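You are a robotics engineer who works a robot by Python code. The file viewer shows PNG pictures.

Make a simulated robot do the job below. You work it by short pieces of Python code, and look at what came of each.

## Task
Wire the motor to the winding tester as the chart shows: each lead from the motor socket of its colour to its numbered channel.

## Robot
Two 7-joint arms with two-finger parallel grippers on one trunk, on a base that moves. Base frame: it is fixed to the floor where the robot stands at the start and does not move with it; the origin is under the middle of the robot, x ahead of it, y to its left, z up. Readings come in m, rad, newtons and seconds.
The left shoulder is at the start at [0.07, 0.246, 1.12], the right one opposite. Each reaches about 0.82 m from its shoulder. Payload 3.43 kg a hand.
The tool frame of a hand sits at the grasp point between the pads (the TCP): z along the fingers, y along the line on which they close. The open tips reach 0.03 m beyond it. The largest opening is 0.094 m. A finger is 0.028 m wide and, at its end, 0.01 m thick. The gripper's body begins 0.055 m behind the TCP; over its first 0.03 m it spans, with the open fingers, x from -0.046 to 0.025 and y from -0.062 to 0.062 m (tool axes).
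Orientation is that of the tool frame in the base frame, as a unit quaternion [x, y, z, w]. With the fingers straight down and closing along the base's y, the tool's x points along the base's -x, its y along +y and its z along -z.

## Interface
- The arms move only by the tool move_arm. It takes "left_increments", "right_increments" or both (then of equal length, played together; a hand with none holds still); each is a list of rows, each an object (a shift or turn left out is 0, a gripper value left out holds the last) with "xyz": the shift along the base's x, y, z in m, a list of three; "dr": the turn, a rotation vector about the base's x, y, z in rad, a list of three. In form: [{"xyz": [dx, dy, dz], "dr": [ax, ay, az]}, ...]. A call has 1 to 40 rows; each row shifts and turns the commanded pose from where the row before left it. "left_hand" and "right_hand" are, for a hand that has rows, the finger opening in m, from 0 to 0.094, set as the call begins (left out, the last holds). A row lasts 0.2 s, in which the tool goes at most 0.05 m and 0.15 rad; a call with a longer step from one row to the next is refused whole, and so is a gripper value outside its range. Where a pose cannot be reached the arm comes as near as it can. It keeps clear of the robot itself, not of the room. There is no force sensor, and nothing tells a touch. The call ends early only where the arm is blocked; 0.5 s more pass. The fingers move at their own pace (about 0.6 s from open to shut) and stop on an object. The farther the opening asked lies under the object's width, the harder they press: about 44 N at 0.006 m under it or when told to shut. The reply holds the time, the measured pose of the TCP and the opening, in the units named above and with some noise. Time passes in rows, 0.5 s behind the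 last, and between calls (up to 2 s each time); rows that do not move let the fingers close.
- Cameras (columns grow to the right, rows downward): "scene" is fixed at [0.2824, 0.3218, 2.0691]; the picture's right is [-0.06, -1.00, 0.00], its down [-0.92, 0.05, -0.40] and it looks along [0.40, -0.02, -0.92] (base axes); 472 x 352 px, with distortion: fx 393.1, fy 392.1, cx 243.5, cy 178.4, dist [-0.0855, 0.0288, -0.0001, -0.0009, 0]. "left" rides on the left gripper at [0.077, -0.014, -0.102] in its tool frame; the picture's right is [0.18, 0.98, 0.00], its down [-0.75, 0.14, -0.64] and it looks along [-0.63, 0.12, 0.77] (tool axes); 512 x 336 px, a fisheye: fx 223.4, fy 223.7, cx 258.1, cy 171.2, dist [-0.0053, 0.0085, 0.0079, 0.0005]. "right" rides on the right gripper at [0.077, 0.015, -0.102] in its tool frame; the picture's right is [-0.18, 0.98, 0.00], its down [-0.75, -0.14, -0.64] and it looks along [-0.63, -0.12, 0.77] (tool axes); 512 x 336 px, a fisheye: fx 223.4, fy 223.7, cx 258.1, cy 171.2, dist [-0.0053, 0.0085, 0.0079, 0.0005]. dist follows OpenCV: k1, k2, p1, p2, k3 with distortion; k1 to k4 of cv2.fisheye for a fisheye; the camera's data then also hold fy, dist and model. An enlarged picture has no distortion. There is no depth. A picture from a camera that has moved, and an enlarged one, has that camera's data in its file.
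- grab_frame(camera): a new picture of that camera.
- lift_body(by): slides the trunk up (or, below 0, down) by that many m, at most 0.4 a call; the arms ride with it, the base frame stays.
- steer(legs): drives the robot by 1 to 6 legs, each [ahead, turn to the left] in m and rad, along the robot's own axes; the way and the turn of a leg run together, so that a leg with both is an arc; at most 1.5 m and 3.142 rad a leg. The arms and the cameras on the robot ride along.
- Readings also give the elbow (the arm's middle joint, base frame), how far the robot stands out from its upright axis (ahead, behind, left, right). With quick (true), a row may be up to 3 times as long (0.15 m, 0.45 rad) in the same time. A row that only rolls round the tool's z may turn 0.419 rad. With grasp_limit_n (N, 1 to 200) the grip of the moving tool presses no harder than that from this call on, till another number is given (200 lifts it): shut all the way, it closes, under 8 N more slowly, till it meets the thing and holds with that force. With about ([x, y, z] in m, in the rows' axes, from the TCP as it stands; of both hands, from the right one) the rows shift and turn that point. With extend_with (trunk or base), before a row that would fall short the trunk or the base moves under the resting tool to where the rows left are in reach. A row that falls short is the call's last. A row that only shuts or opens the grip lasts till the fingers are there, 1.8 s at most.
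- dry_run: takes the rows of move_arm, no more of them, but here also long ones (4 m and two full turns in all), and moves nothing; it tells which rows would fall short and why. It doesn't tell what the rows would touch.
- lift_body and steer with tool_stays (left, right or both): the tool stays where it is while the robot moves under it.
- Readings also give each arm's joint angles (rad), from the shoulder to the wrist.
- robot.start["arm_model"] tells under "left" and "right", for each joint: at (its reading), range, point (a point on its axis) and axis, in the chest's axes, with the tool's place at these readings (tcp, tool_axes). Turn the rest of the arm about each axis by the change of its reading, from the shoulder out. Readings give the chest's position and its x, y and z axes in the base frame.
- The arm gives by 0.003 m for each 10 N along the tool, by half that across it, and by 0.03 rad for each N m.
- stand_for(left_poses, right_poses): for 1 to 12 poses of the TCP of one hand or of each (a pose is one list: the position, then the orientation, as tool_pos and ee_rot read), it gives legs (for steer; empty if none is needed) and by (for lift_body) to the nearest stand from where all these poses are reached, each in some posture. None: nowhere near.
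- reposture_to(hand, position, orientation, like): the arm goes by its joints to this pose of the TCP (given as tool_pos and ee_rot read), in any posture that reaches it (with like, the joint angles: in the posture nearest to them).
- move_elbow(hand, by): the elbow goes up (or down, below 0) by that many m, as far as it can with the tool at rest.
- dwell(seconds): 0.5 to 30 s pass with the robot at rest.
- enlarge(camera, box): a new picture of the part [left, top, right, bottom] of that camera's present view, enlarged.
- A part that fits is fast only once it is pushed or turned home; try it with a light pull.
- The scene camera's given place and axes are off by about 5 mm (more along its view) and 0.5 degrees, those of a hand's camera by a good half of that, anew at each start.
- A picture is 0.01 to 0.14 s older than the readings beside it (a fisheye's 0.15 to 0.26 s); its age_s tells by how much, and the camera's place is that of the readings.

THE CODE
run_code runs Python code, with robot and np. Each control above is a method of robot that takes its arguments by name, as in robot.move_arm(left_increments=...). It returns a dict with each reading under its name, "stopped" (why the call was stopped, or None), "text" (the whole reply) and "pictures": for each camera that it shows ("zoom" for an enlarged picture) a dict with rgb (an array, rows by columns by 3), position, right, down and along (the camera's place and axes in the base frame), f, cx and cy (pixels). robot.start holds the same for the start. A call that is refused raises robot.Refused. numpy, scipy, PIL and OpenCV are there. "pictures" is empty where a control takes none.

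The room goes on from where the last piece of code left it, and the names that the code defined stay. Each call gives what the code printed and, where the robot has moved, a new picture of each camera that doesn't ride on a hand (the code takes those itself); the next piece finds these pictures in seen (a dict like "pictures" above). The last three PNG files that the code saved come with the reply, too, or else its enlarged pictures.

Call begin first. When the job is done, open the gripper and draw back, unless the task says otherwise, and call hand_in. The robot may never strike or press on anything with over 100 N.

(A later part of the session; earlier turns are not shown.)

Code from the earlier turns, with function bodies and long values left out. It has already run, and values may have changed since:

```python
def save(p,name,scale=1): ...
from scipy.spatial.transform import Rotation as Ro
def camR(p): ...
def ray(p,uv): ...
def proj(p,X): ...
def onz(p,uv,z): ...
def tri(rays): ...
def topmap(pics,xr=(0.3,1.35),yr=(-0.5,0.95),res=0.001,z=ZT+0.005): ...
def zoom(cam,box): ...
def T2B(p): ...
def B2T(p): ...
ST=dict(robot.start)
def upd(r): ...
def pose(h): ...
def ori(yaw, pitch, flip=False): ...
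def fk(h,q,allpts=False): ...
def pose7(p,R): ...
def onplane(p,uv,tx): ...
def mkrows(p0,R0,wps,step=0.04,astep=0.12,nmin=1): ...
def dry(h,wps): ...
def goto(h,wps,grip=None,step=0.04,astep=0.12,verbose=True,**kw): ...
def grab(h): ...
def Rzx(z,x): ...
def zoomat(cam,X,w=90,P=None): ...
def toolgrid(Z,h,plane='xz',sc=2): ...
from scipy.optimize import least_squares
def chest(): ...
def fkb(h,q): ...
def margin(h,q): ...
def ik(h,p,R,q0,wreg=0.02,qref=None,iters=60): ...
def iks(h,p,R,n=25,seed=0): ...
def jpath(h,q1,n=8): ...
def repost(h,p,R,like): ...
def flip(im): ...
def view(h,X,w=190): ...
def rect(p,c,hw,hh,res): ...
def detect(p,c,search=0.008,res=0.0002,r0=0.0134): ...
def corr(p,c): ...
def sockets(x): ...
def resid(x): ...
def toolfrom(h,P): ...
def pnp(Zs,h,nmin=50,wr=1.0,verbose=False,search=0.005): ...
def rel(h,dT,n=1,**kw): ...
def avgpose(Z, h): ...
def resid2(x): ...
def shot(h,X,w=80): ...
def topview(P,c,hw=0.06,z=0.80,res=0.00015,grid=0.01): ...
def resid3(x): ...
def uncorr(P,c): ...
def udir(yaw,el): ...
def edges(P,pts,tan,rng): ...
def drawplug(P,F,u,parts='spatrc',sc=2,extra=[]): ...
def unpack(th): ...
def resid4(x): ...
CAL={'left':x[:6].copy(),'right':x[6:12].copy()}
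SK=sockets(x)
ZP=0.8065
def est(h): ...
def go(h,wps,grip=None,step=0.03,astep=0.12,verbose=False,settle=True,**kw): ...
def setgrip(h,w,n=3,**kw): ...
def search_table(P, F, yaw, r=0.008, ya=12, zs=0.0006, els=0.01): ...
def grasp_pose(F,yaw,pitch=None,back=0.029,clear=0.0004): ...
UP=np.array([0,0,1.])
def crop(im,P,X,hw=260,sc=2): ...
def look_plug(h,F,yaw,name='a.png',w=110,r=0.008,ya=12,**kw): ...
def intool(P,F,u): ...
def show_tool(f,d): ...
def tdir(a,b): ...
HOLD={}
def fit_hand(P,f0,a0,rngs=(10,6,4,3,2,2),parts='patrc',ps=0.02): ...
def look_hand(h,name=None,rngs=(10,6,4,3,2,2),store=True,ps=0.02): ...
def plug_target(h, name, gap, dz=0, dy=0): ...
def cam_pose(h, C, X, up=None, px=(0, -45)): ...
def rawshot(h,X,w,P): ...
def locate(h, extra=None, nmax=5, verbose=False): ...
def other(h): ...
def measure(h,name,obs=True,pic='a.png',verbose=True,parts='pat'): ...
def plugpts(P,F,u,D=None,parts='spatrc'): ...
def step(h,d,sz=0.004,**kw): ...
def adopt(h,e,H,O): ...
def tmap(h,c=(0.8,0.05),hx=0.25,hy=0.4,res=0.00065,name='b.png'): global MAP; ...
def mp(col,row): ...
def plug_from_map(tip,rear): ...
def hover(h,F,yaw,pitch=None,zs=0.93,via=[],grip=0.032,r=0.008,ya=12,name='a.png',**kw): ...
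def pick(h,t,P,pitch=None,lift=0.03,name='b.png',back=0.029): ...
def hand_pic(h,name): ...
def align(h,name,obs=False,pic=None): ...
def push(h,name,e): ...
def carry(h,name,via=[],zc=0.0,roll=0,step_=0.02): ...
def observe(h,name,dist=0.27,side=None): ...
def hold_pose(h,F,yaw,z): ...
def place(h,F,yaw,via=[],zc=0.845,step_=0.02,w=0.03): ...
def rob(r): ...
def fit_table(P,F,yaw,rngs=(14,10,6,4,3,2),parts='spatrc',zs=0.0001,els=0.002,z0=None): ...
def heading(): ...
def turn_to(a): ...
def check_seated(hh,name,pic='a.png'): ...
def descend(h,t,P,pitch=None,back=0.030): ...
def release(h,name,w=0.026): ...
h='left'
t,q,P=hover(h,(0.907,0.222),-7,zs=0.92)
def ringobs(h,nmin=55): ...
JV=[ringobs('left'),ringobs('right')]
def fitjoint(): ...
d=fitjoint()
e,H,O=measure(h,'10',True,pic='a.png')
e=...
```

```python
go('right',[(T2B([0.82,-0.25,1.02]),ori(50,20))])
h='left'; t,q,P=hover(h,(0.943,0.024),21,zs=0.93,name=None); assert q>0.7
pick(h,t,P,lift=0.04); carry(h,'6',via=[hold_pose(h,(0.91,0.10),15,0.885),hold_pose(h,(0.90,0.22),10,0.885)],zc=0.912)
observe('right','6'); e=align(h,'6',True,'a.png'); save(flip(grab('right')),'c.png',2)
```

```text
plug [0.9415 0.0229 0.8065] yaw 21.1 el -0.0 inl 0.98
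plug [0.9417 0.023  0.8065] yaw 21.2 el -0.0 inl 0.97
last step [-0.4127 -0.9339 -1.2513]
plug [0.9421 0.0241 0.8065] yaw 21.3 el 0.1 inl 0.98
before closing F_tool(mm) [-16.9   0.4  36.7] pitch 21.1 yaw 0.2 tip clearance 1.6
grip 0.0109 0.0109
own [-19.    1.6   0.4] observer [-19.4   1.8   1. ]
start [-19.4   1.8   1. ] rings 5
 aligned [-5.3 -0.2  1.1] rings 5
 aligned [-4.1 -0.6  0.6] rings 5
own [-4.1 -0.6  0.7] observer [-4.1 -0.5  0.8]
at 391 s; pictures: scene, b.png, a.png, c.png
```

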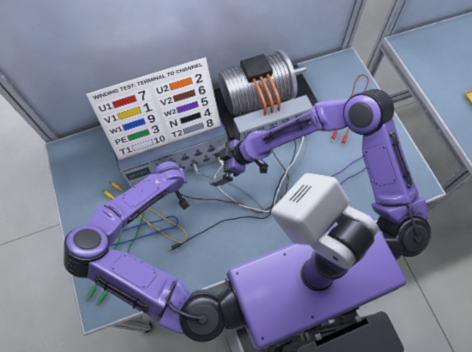

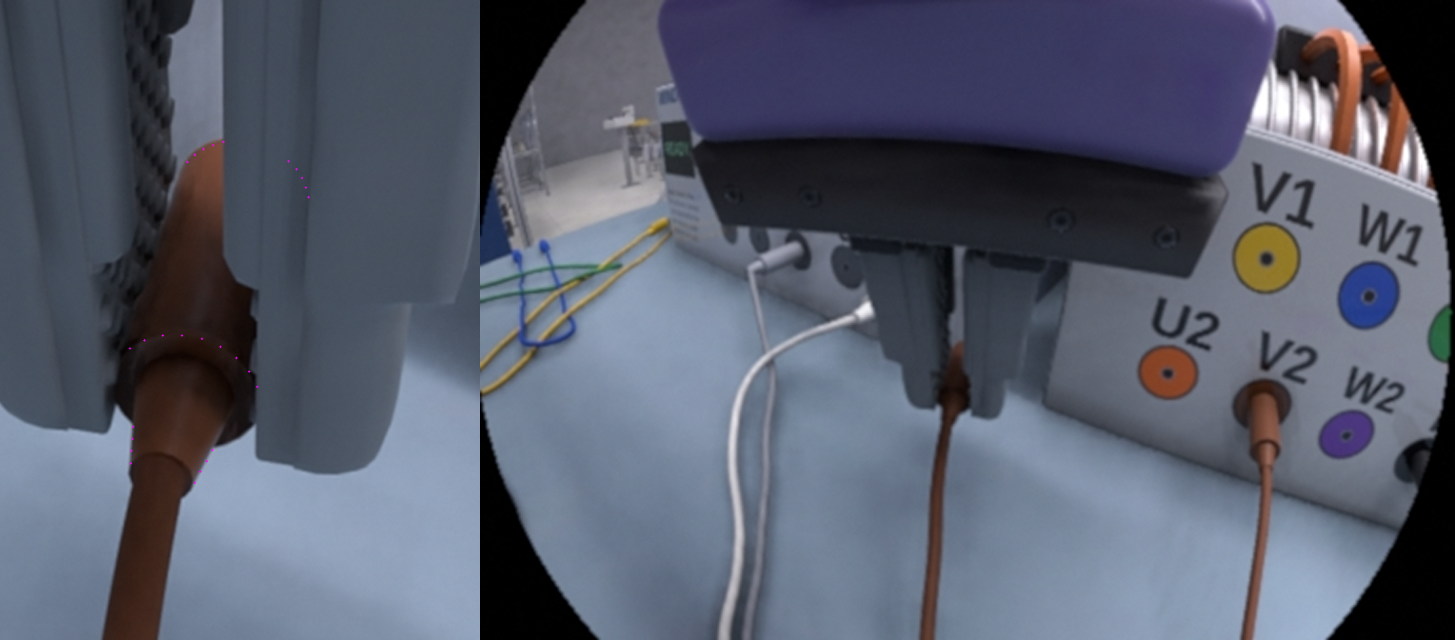

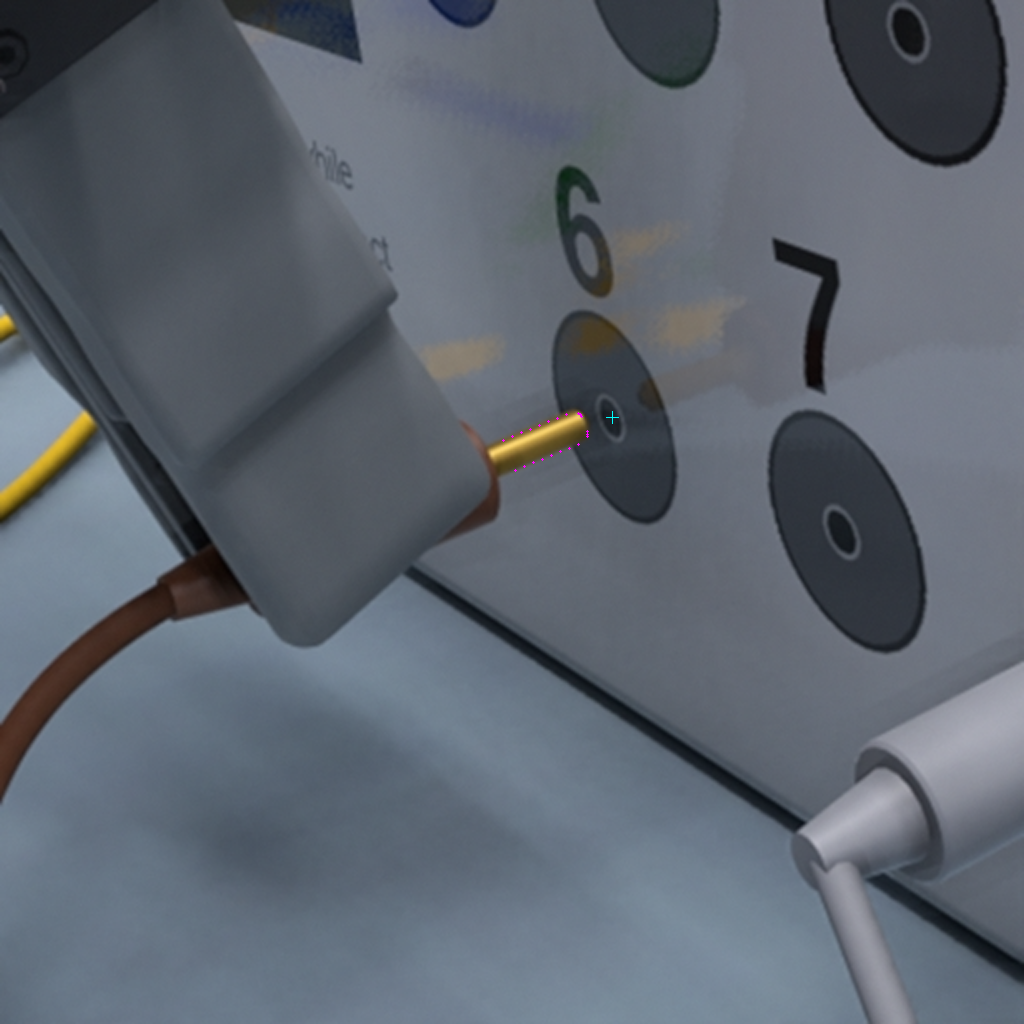

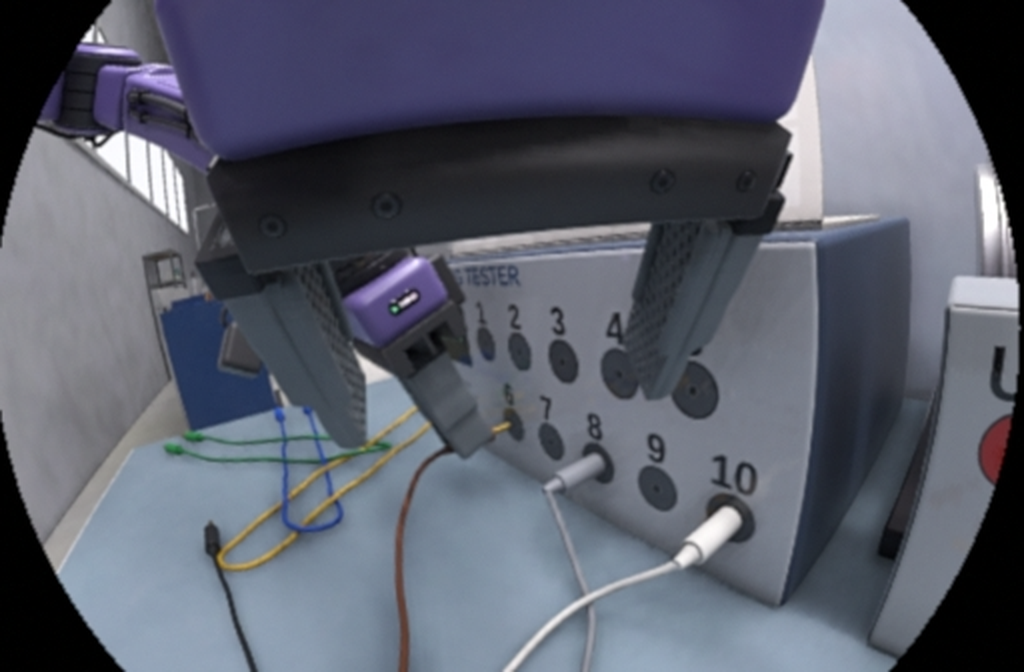

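```python
push(h,'6',e); release(h,'6'); check_seated('right','6','c.png')
go('right',[(T2B([0.84,-0.05,1.02]),ori(50,20)),(T2B([0.85,-0.12,1.0]),ori(0,0))]); tmap('right',(0.8,-0.1),name='a.png')
go('left',[(T2B([0.87,0.27,0.99]),ori(0,15)),(T2B([0.83,0.42,1.02]),ori(0,0))],grip=0.094); tmap('left',(0.82,0.35))
```

```text
depths [np.float64(3.9), np.float64(7.9), np.float64(11.1), np.float64(12.5), np.float64(16.3), np.float64(16.5)] lag 4.8 lat [ 0.1 -0.4]
eased [16.2  0.2  0. ]
6 seated (left): gap -0.1 mm angles [0.2 0.6] inl 0.94
6 seated (right): gap -0.2 mm angles [-0.4  0.5] inl 0.97
left T [0.8263 0.4163 1.0186] err 0.0054 0.004 grip 0.0938 q [ 2.4   1.36  0.73  1.97 -0.87 -1.8   1.09]
Traceback (most recent call last):
  File "code60", line 4, in <module>
    go('left',[(T2B([0.87,0.27,0.99]),ori(0,15)),(T2B([0.83,0.42,1.02]),ori(0,0))],grip=0.094); tmap('left',(0.82,0.35))
    ~~^^^^^^^^^^^^^^^^^^^^^^^^^^^^^^^^^^^^^^^^^^^^^^^^^^^^^^^^^^^^^^^^^^^^^^^^^^^^^^^^^^^^^^^^
  File "code28", line 16, in go
    if bad or not ok: raise RuntimeError('move fell short: '+r['text'][:300])
                      ^^^^^^^^^^^^^^^^^^^^^^^^^^^^^^^^^^^^^^^^^^^^^^^^^^^^^^^
RuntimeError: move fell short: time_s: 409.7
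left_tool_pos: [0.6628, 0.6453, 1.0187]
left_ee_rot: [-0.149, 0.989, 0.001, 0.001]
left_grip_width: 0.0938
left_joint angles: [2.405, 1.363, 0.726, 1.974, -0.878, -1.799, 1.084]
left_elbow: [0.3321, 0.6897, 1.2299]
right_tool_pos: [0.8446, 0.1401, 0.9997]
right_ee_rot: [-0.153, 0.988,
at 410 s; pictures: scene, c.png, a.png
```

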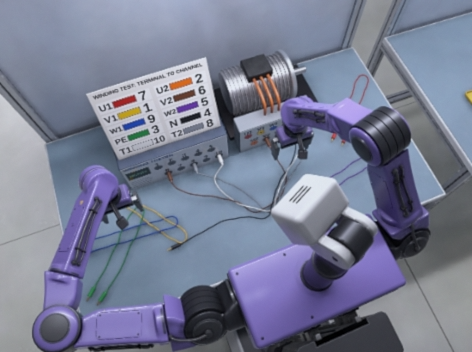

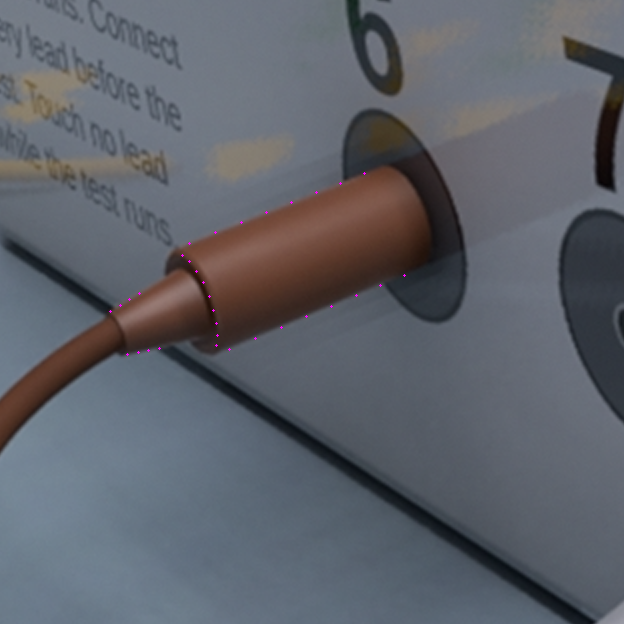

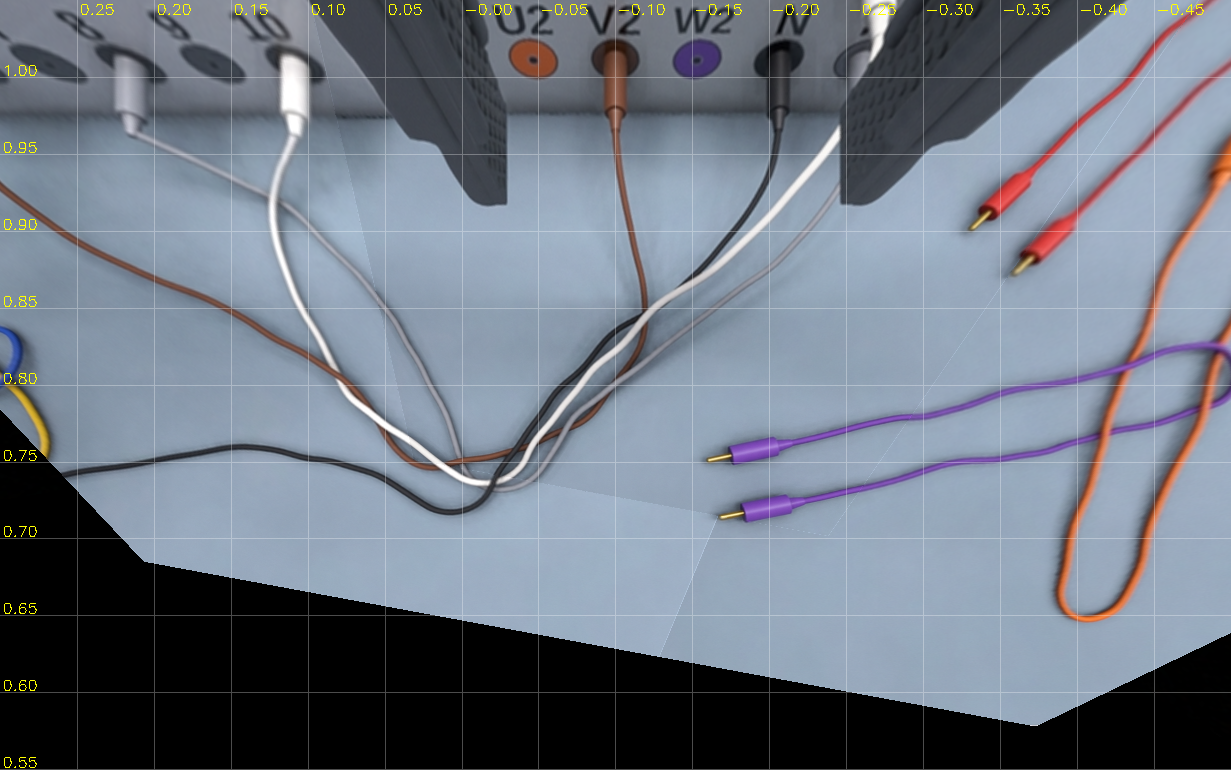

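```python
def go(h,wps,grip=None,step=0.03,astep=0.12,verbose=False,settle=True,**kw):
    p0,R0=est(h); rows=mkrows(p0,R0,wps,step,astep); ok=True
    for i in range(0,len(rows),40):
        a={h+'_increments':rows[i:i+40]}; a.update(kw)
        if grip is not None: a[h+'_hand']=grip
        r=upd(robot.move_arm(**a))
        if r['stopped']: print('STOPPED',r['stopped']); ok=False; break
    if settle: upd(robot.dwell(seconds=0.5))
    p,R=pose(h); ep=np.linalg.norm(p-wps[-1][0]); er=np.linalg.norm(Ro.from_matrix(R@wps[-1][1].T).as_rotvec())
    bad=ep>0.009 or er>0.035
    if verbose or bad: print(h,'T',B2T(p),'err %.4f %.3f'%(ep,er),'grip',ST[h+'_grip_width'],'q',np.round(ST[h+'_joint angles'],2))
    if bad or not ok: raise RuntimeError('move fell short: '+r['text'][-300:])
    return r
tmap('left',(0.82,0.35))
p,R=grasp_pose((0.73,0.337),95)
print(dry('left',[(np.r_[p[:2],0.9],R),(p,R),(p+0.03*UP,R),hold_pose('left',(0.625,0.30),105,0.83),hold_pose('left',(0.625,0.30),105,ZP)]))
iks('left',p,R,n=14); print(); iks('left',*hold_pose('left',(0.625,0.30),105,0.83),n=14)
```

```text
left hand would fall short: row 4, 5 (row 4: the arm would meet the robot's body; short by 0.069 m and 0.105 rad; another posture of the arm reaches the last pose; with extend_with the robot looks for a place from which the rows are in reach)
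[ 1.4   1.07  1.15  2.21  0.46  1.87 -0.82] m 0.30 elbowT [0.6124 0.5216 1.1489]
[ 0.92  1.11  1.66  2.21  0.2   2.1  -1.06] m 0.30 elbowT [0.58   0.5261 1.0966]
[ 2.21  0.16  0.19  2.21  1.43  0.71 -0.17] m 0.30 elbowT [0.7042 0.3233 1.335 ]
[ 1.48  1.05  1.08  2.21 -1.49 -1.82 -2.78] m 0.22 elbowT [0.6181 0.5193 1.1582]
[ 1.9   0.82  0.6   2.21 -1.47 -1.46 -2.81] m 0.19 elbowT [0.6606 0.4816 1.2335]
[ 2.15  0.39  0.28  2.21 -1.4  -0.95 -2.88] m 0.12 elbowT [0.6982 0.3829 1.3132]
[ 0.18  0.88  2.46  2.21 -0.5   2.6  -1.71] m 0.10 elbowT [0.5128 0.4911 0.9969]
at 410 s; pictures: scene, b.png
```

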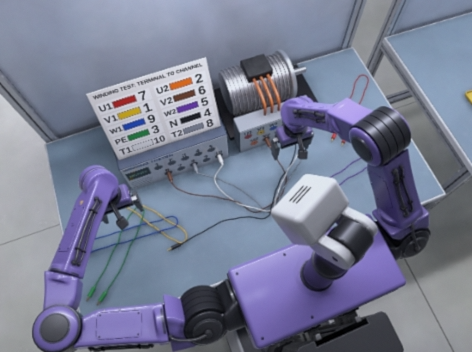

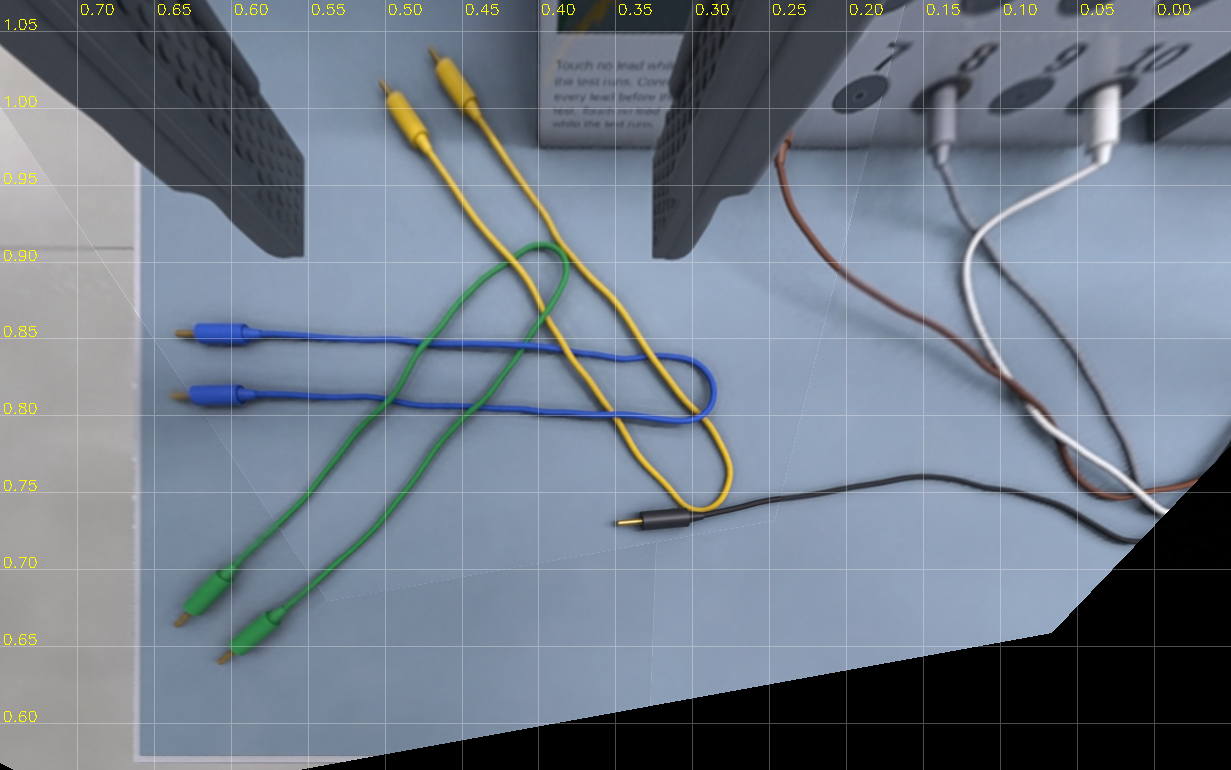

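```python
go('right',[(T2B([0.86,-0.30,1.02]),ori(0,5)),(T2B([0.93,-0.42,1.02]),ori(0,5))],grip=0.094,verbose=True); tmap('right',(0.92,-0.36),0.3,0.33)
```

```text
right T [ 0.9285 -0.4207  1.0204] err 0.0017 0.008 grip 0.0939 q [ 2.5   0.35 -0.29  1.51  0.18 -0.98 -0.12]
at 414 s; pictures: scene, b.png
```

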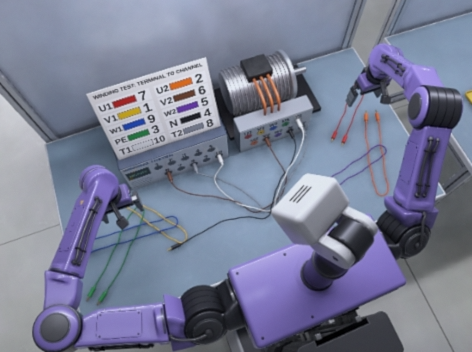

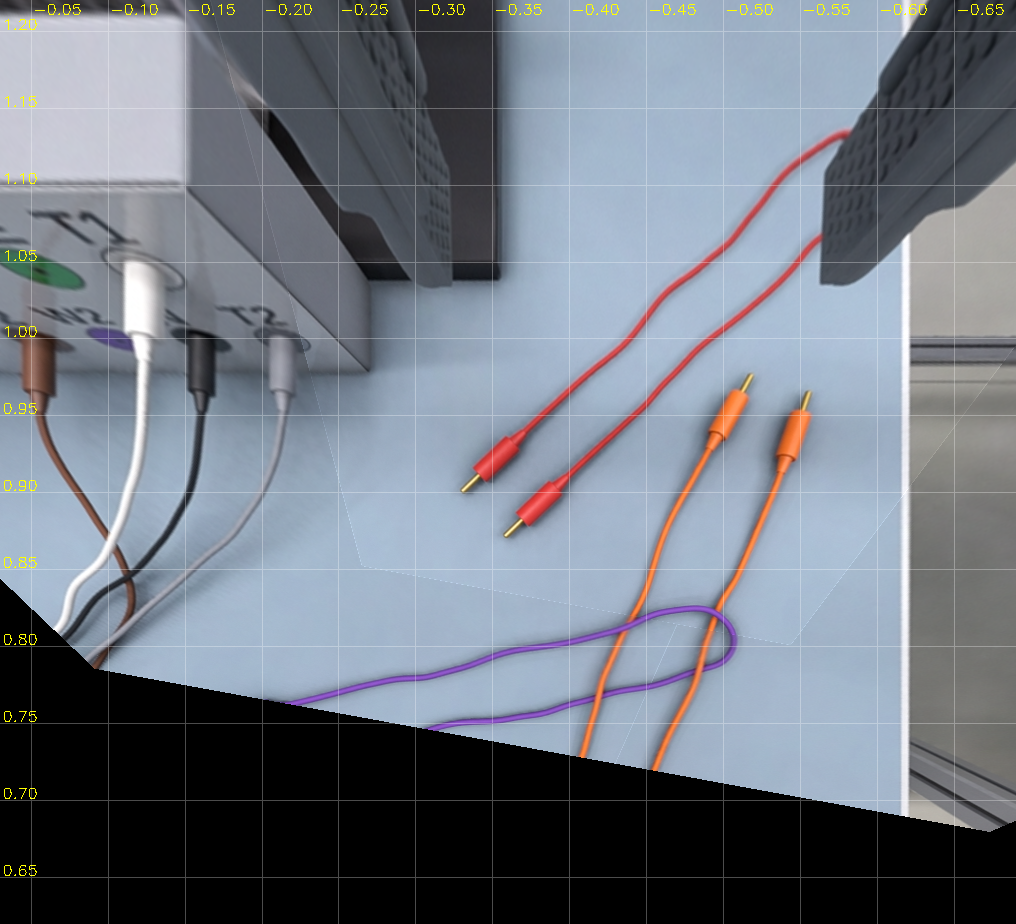

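```python
FO_,yo=plug_from_map((752,374),(719,436)); print(FO_,yo)
FR1=plug_from_map((461,492),(513,441)); FR2=plug_from_map((505,536),(556,486)); print(FR1,FR2)
turn_to(15)
HOLD['right']=np.r_[-0.016,0,0.0355,np.radians(21),0]
p,R=grasp_pose(FO_,yo)
W=[(np.r_[p[:2],0.92],R),(p,R),hold_pose('right',(1.07,-0.53),-15,0.85),hold_pose('right',(1.07,-0.52),-10,1.05),hold_pose('right',(1.04,-0.50),-10,1.22)]
print(dry('right',W))
for f_ in (FR1,FR2): iks('right',*grasp_pose(*f_),n=14); print()
```

```text
[ 0.9628 -0.5113] -28.02450053207022
(array([ 0.9114, -0.3411]), np.float64(134.44374777291935)) (array([ 0.8828, -0.3697]), np.float64(134.43273359014213))
heading 14.7 None [0.3868 0.03   0.    ] [ 2.11  0.86  0.94  1.72 -0.79 -1.58  0.92] [ 2.76  0.49 -0.65  1.7   0.12 -0.89 -0.22]
every row is in reach
[ 1.79  1.26  0.7   1.27 -0.54 -1.44 -1.94] m 1.06 elbowT [ 0.6948 -0.4197  1.1913]
[1.99 1.14 0.35 1.26 2.04 1.33 0.33] m 0.83 elbowT [ 0.7129 -0.4033  1.2171]
[ 2.05  1.02  0.13  1.27 -0.18 -1.25 -2.2 ] m 0.81 elbowT [ 0.7297 -0.3838  1.2358]
[ 2.05  0.77 -0.16  1.27  0.25 -1.17 -2.46] m 0.54 elbowT [ 0.7614 -0.3357  1.257 ]
[ 1.64  0.15 -0.93  1.27 -2.43  1.59 -0.68] m 0.43 elbowT [ 0.8115 -0.1793  1.1911]

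[ 1.87  1.39  0.66  1.33 -0.62 -1.47 -1.95] m 1.05 elbowT [ 0.6642 -0.4397  1.1886]
[ 2.18  1.11  0.02  1.33 -0.25 -1.24 -2.22] m 0.78 elbowT [ 0.7057 -0.4056  1.2399]
[ 1.65  0.2  -0.94  1.33 -2.43  1.56 -0.77] m 0.43 elbowT [ 0.8115 -0.1924  1.1948]
at 417 s; pictures: scene
```

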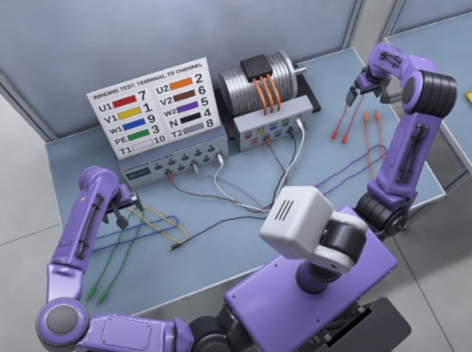

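```python
po,R=cam_pose('left',T2B([0.76,0.0,1.08]),T2B([0.82,-0.45,0.86]),px=(0,-50)); W=[(T2B([0.80,0.2,1.04]),ori(-30,15)),(po,R)]; print(dry('left',W)); go('left',W,grip=0.094)
h='right'; t,q,P=hover(h,FO_,yo,zs=0.92,name=None); assert q>0.7
pick(h,t,P,lift=0.02,name=None)
go(h,[hold_pose('right',(1.07,-0.53),-15,0.85)],step=0.015)
save(flip(shot('left',T2B([0.83,-0.45,0.85]),200)),'a.png',1.5)
go(h,[hold_pose('right',(1.07,-0.52),-10,1.0)],step=0.02)
save(flip(shot('left',T2B([0.83,-0.45,0.85]),200)),'b.png',1.5)
```

```text
every row is in reach
plug [ 0.9613 -0.5091  0.8065] yaw -29.4 el 0.0 inl 1.00
plug [ 0.9615 -0.5098  0.8065] yaw -29.3 el 0.0 inl 0.98
last step [-0.2578 -0.4746 -2.3409]
plug [ 0.9613 -0.509   0.8065] yaw -29.3 el 0.0 inl 0.98
before closing F_tool(mm) [-16.   -0.4  34.8] pitch 20.9 yaw -0.1 tip clearance 0.2
grip 0.0108 0.0108
at 435 s; pictures: scene, a.png, b.png
```

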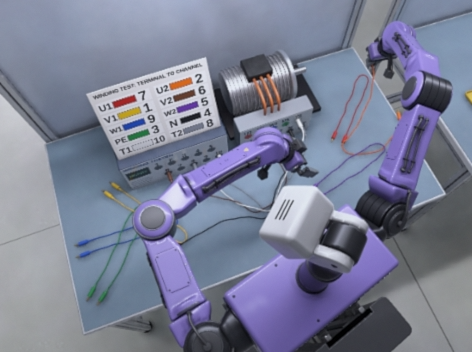

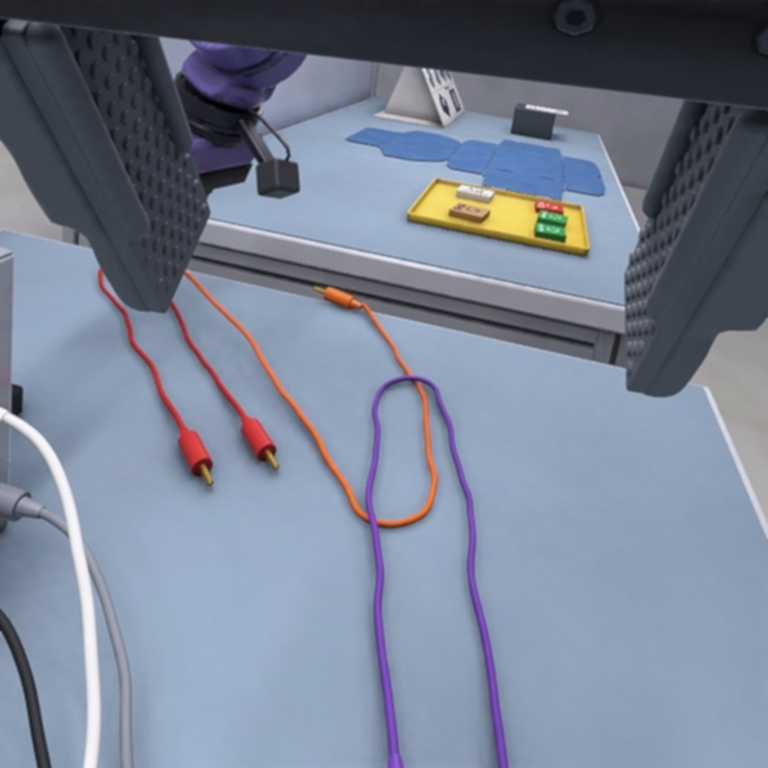

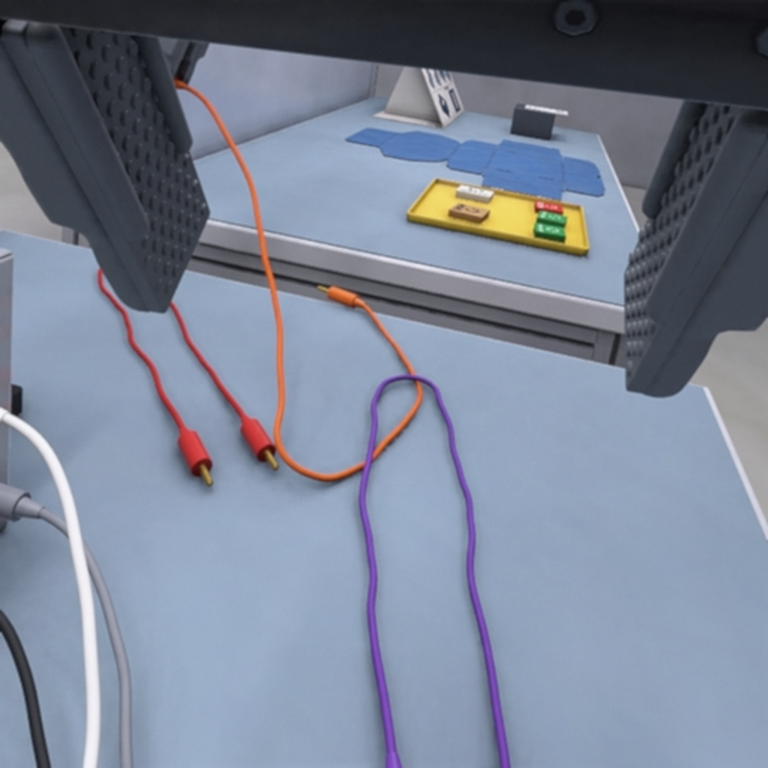

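```python
P=shot('left',T2B([0.92,-0.59,0.81]),60); save(flip(P),'a.png')
go(h,[hold_pose('right',(1.0,-0.45),0,1.08),hold_pose('right',(0.93,-0.36),10,1.07)],step=0.015)
save(flip(shot('left',T2B([0.83,-0.45,0.85]),200)),'b.png',1.5)
```

```text
at 439 s; pictures: scene, a.png, b.png
```

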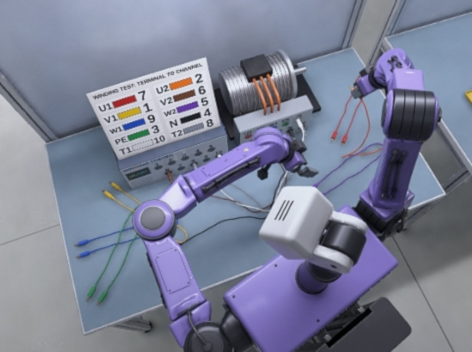

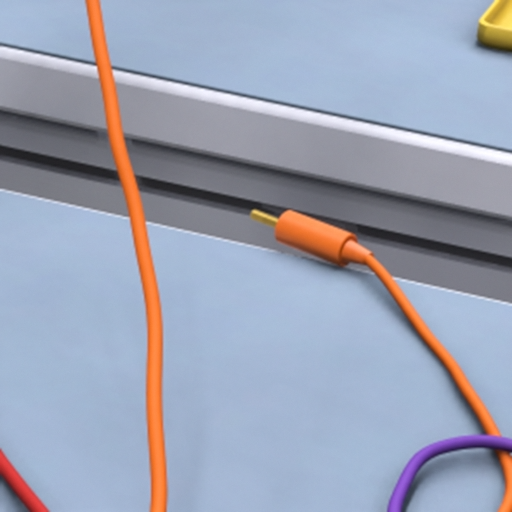

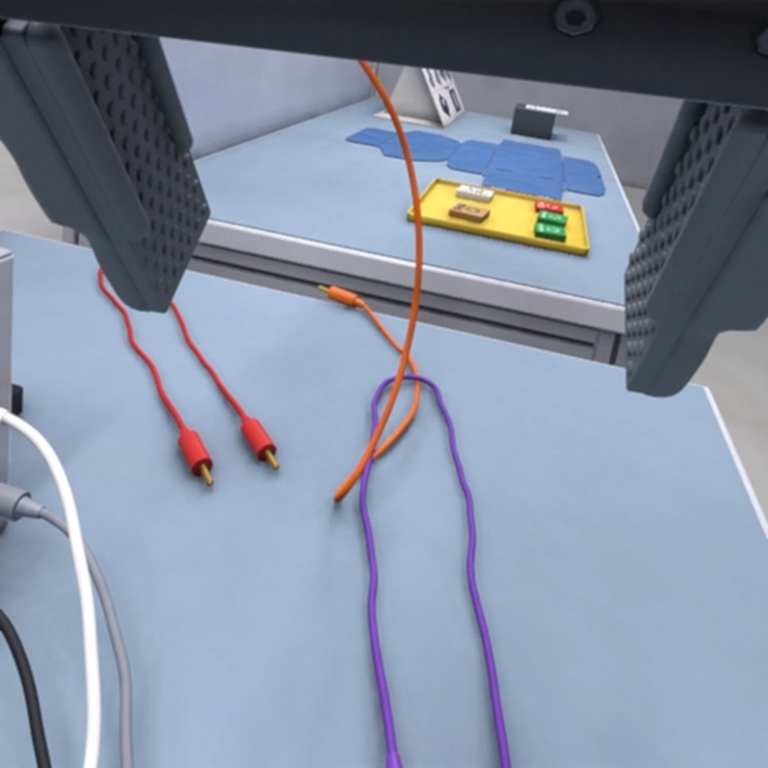

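```python
po,R=cam_pose('left',T2B([0.74,0.36,1.10]),T2B([0.86,-0.45,0.84]),px=(0,-50)); W=[(po,R)]; print(dry('left',W)); go('left',W,grip=0.094)
W=[hold_pose('right',(0.86,-0.22),30,1.02),hold_pose('right',(0.86,-0.08),40,0.96),hold_pose('right',(0.87,0.06),45,0.93)]
print(dry(h,W)); go(h,W,step=0.015,verbose=True)
save(zoom('scene',[290,70,450,190]),'a.png',2)
```

```text
every row is in reach
every row is in reach
right T [0.8492 0.0409 0.9554] err 0.0021 0.005 grip 0.0108 q [ 2.66 -0.26  0.24  2.2   1.33 -0.21 -1.36]
at 450 s; pictures: scene, a.png
```

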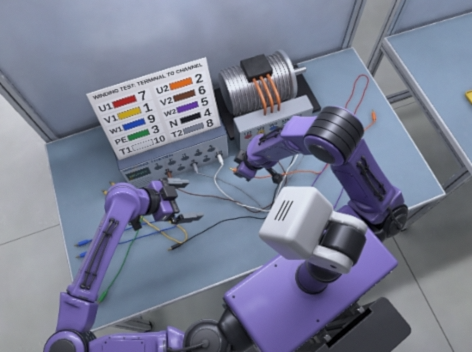

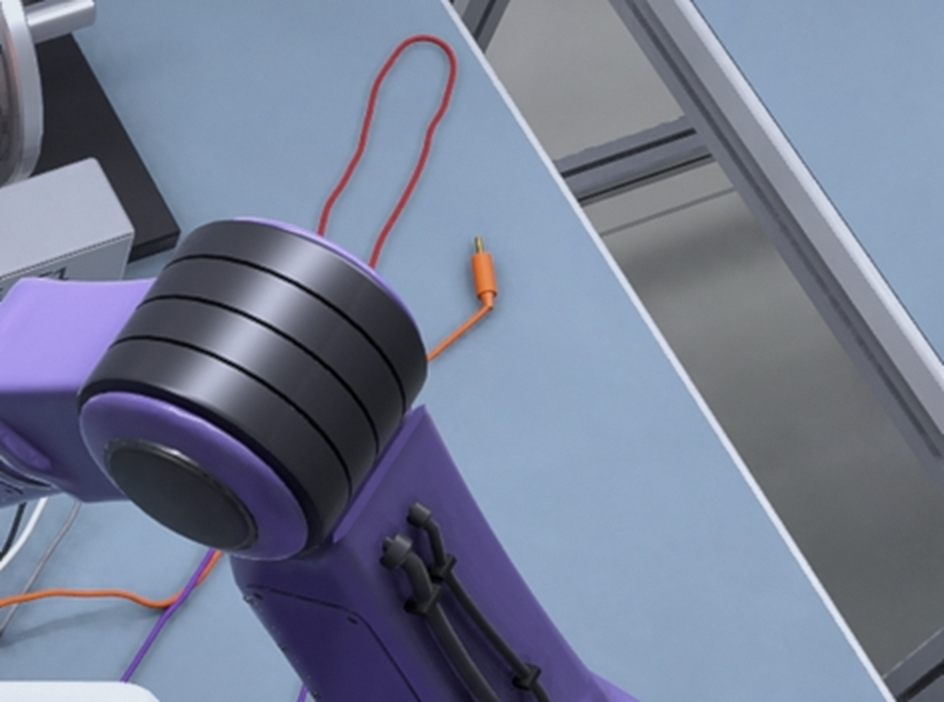

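```python
carry(h,'U2',via=[hold_pose('right',(0.90,-0.04),15,0.91)]); print(ST['right_joint angles'])
observe('left','U2'); e=align(h,'U2',True,'a.png'); save(flip(grab('left')),'c.png',2)
```

```text
[2.279, 0.119, 0.185, 2.033, 1.143, 0.372, -1.121]
own [-18.6  -1.3  -1.5] observer [-17.6  -1.2  -1.7]
start [-17.6  -1.2  -1.7] rings 5
 aligned [-4.6  0.8  1.2] rings 5
 aligned [-3.6  0.6 -0.2] rings 5
own [-3.6  0.6 -0.2] observer [-3.6  0.5 -0.2]
at 459 s; pictures: scene, a.png, c.png
```

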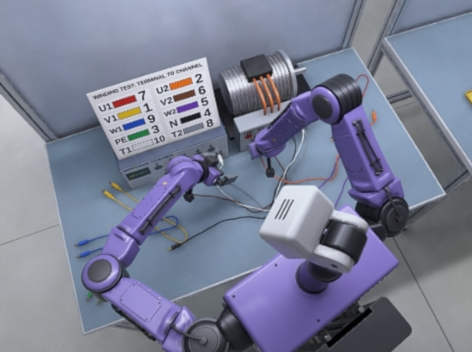

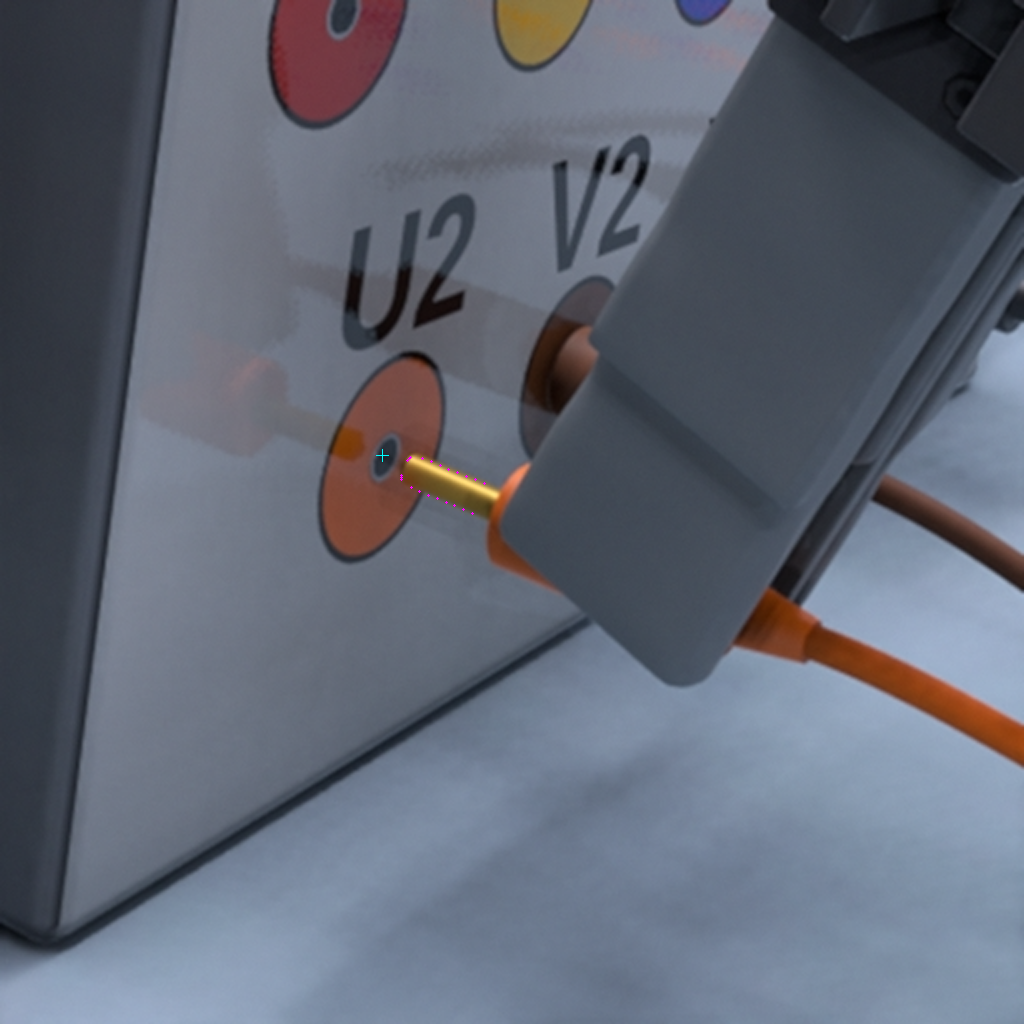

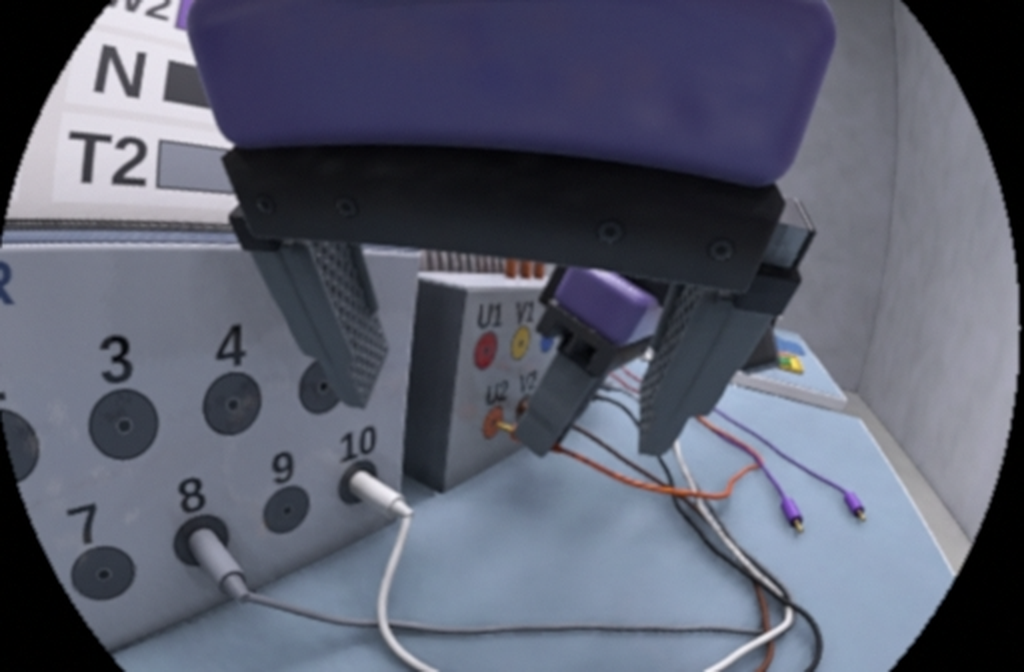

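```python
push(h,'U2',e); release(h,'U2'); check_seated('left','U2','c.png')
go('right',[(T2B([0.87,-0.06,1.0]),ori(0,15)),(T2B([0.88,-0.33,1.02]),ori(0,0))],grip=0.094,verbose=True); tmap('right',(0.86,-0.3),0.28,0.36)
```

```text
depths [np.float64(3.7), np.float64(8.0), np.float64(10.4), np.float64(11.5), np.float64(14.9), np.float64(15.8), np.float64(15.9)] lag 7.2 lat [ 0.2 -0.1]
eased [15.8  0.1  0.1]
U2 seated (right): gap 0.4 mm angles [0.  0.6] inl 1.00
U2 seated (left): gap 0.4 mm angles [-0.1  0.6] inl 1.00
right T [ 0.8797 -0.2977  1.017 ] err 0.0324 0.034 grip 0.094 q [ 0.49  1.84  2.56  2.08  1.24  1.64 -3.01]
Traceback (most recent call last):
  File "code68", line 3, in <module>
    go('right',[(T2B([0.87,-0.06,1.0]),ori(0,15)),(T2B([0.88,-0.33,1.02]),ori(0,0))],grip=0.094,verbose=True); tmap('right',(0.86,-0.3),0.28,0.36)
    ~~^^^^^^^^^^^^^^^^^^^^^^^^^^^^^^^^^^^^^^^^^^^^^^^^^^^^^^^^^^^^^^^^^^^^^^^^^^^^^^^^^^^^^^^^^^^^^^^^^^^^^^^
  File "code61", line 13, in go
    if bad or not ok: raise RuntimeError('move fell short: '+r['text'][-300:])
                      ^^^^^^^^^^^^^^^^^^^^^^^^^^^^^^^^^^^^^^^^^^^^^^^^^^^^^^^^
RuntimeError: move fell short: urn about the tool's z of: [6.109, 0.0]
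trunk travel left (down, up): [-0.775, 0.065]
robot x, y, heading: [0.3599, 0.1449, 0.562]
stands out: [0.559, 0.272, 0.427, 0.6]
chest position: [0.362, 0.1475, 1.1952]
chest axes: [[0.8446, 0.5353, -0.0002], [-0.5353, 0.8446, 0.0004], [0.0004, -0.0002, 1.0]]
at 480 s; pictures: scene, c.png
```

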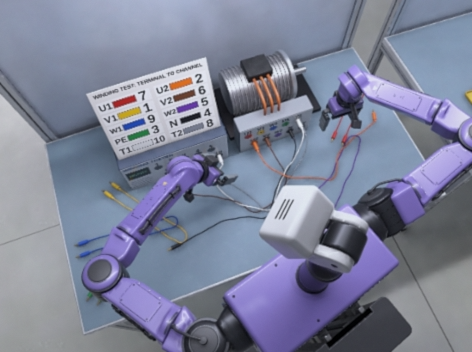

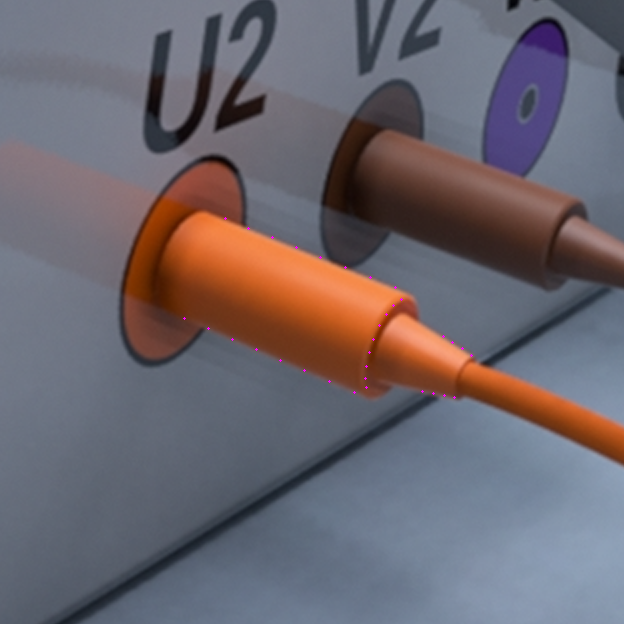

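```python
_go=go
def go(h,wps,**kw):
    d=dry(h,wps)
    if 'every row' not in d: raise RuntimeError(d)
    return _go(h,wps,**kw)
print(B2T(ST['right_elbow']))
go('right',[(T2B([0.86,-0.30,1.12]),ori(35,0))],verbose=True)
p=T2B([0.88,-0.40,1.14]); R=ori(60,5); ql=[2.3,1.3,0.6,1.8,-0.8,-1.7,-0.6]
q,e=ik('right',p,R,ql,qref=ql); print(q,e); jpath('right',q,10)
```

```text
[ 0.5871 -0.4668  1.2609]
Traceback (most recent call last):
  File "code69", line 8, in <module>
    go('right',[(T2B([0.86,-0.30,1.12]),ori(35,0))],verbose=True)
    ~~^^^^^^^^^^^^^^^^^^^^^^^^^^^^^^^^^^^^^^^^^^^^^^^^^^^^^^^^^^^
  File "code69", line 5, in go
    if 'every row' not in d: raise RuntimeError(d)
                             ^^^^^^^^^^^^^^^^^^^^^
RuntimeError: right hand would fall short: row 1 (row 1: joint 3, 7 at its end (1 is at the shoulder); short by 0.104 m and 0.611 rad; another posture of the arm reaches the last pose; with extend_with the robot looks for a place from which the rows are in reach)
at 480 s; pictures: scene
```

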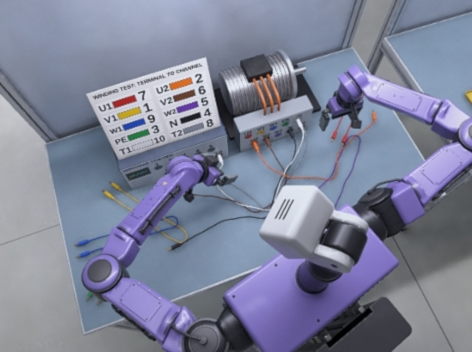

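```python
for W in ([(T2B([0.88,-0.30,1.03]),ori(-25,0)),(T2B([0.86,-0.30,1.12]),ori(-30,0))],[(T2B([0.88,-0.27,1.03]),ori(-25,0)),(T2B([0.88,-0.25,1.12]),ori(-30,0))]):
    d=dry('right',W); print(d)
    if 'every' in d: go('right',W,verbose=True); break
p=T2B([0.88,-0.40,1.14]); R=ori(40,5); ql=[2.3,1.3,0.6,1.8,-0.8,-1.7,-0.3]
q,e=ik('right',p,R,ql,qref=ql); print(q,e); jpath('right',q,10)
```

```text
every row is in reach
right T [ 0.8587 -0.3007  1.1195] err 0.0016 0.004 grip 0.094 q [ 1.08  1.73  2.37  2.05  0.96  2.28 -2.8 ]
[ 2.2119  1.764   1.4102  1.8101 -0.4763 -2.6004  0.6955] 4.651562076875065e-16
tcp [ 0.8585 -0.3023  1.1195] wrist [ 0.8594 -0.3027  1.3095] elbow [ 0.5818 -0.4717  1.2247] cam [ 0.7855 -0.2598  1.2299]
tcp [ 0.9614 -0.3438  1.1559] wrist [ 0.8602 -0.3164  1.3144] elbow [ 0.5784 -0.4729  1.2202] cam [ 0.8499 -0.2769  1.205 ]
tcp [ 1.0308 -0.3586  1.2385] wrist [ 0.8609 -0.33    1.3186] elbow [ 0.5756 -0.4739  1.2152] cam [ 0.9113 -0.2897  1.2213]
tcp [ 1.0512 -0.3379  1.3289] wrist [ 0.8614 -0.3434  1.322 ] elbow [ 0.5734 -0.4747  1.2098] cam [ 0.9422 -0.2878  1.2587]
tcp [ 1.0282 -0.289   1.3872] wrist [ 0.8618 -0.3563  1.3247] elbow [ 0.5719 -0.4752  1.204 ] cam [ 0.9356 -0.2754  1.2843]
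tcp [ 0.9819 -0.2348  1.389 ] wrist [ 0.8624 -0.3687  1.3267] elbow [ 0.5712 -0.4755  1.198 ] cam [ 0.9053 -0.2712  1.2789]
tcp [ 0.9347 -0.2046  1.3355] wrist [ 0.8631 -0.3804  1.328 ] elbow [ 0.5713 -0.4755  1.1918] cam [ 0.8703 -0.2936  1.2503]
tcp [ 0.9014 -0.2219  1.2516] wrist [ 0.8641 -0.3914  1.3288] elbow [ 0.5722 -0.4752  1.1856] cam [ 0.8423 -0.3447  1.2242]
tcp [ 0.885  -0.2923  1.1749] wrist [ 0.8655 -0.4015  1.3292] elbow [ 0.574  -0.4747  1.1795] cam [ 0.8224 -0.4076  1.2209]
tcp [ 0.88 -0.4   1.14] wrist [ 0.8674 -0.4107  1.3293] elbow [ 0.5766 -0.4738  1.1736] cam [ 0.8078 -0.4606  1.2422]
at 483 s; pictures: scene
```

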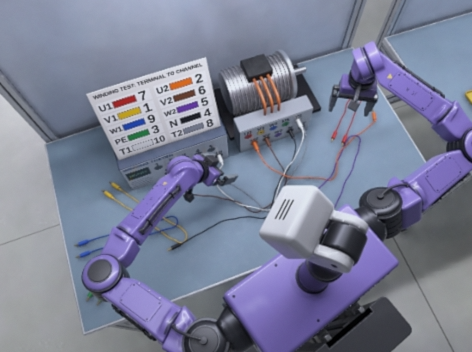

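```python
p=T2B([0.88,-0.40,1.13]); R=ori(20,5); ql=[2.6,1.0,0.1,1.8,-0.6,-1.5,0.0]
try: repost('right',p,R,ql)
except robot.Refused as ex: print(ex)
print(B2T(ST['right_elbow']))
go('right',[(T2B([0.88,-0.33,1.02]),ori(0,0))],grip=0.094,verbose=True); tmap('right',(0.86,-0.3),0.28,0.36)
```

```text
repost None [ 0.8809 -0.4     1.1304] [ 2.96  0.2  -0.8   1.84  0.39 -1.15 -0.64]
[ 0.6094 -0.2436  1.4668]
right T [ 0.8785 -0.33    1.0205] err 0.0016 0.007 grip 0.094 q [ 2.62  0.02 -0.71  2.02  0.71 -0.88 -0.52]
at 493 s; pictures: scene, b.png
```

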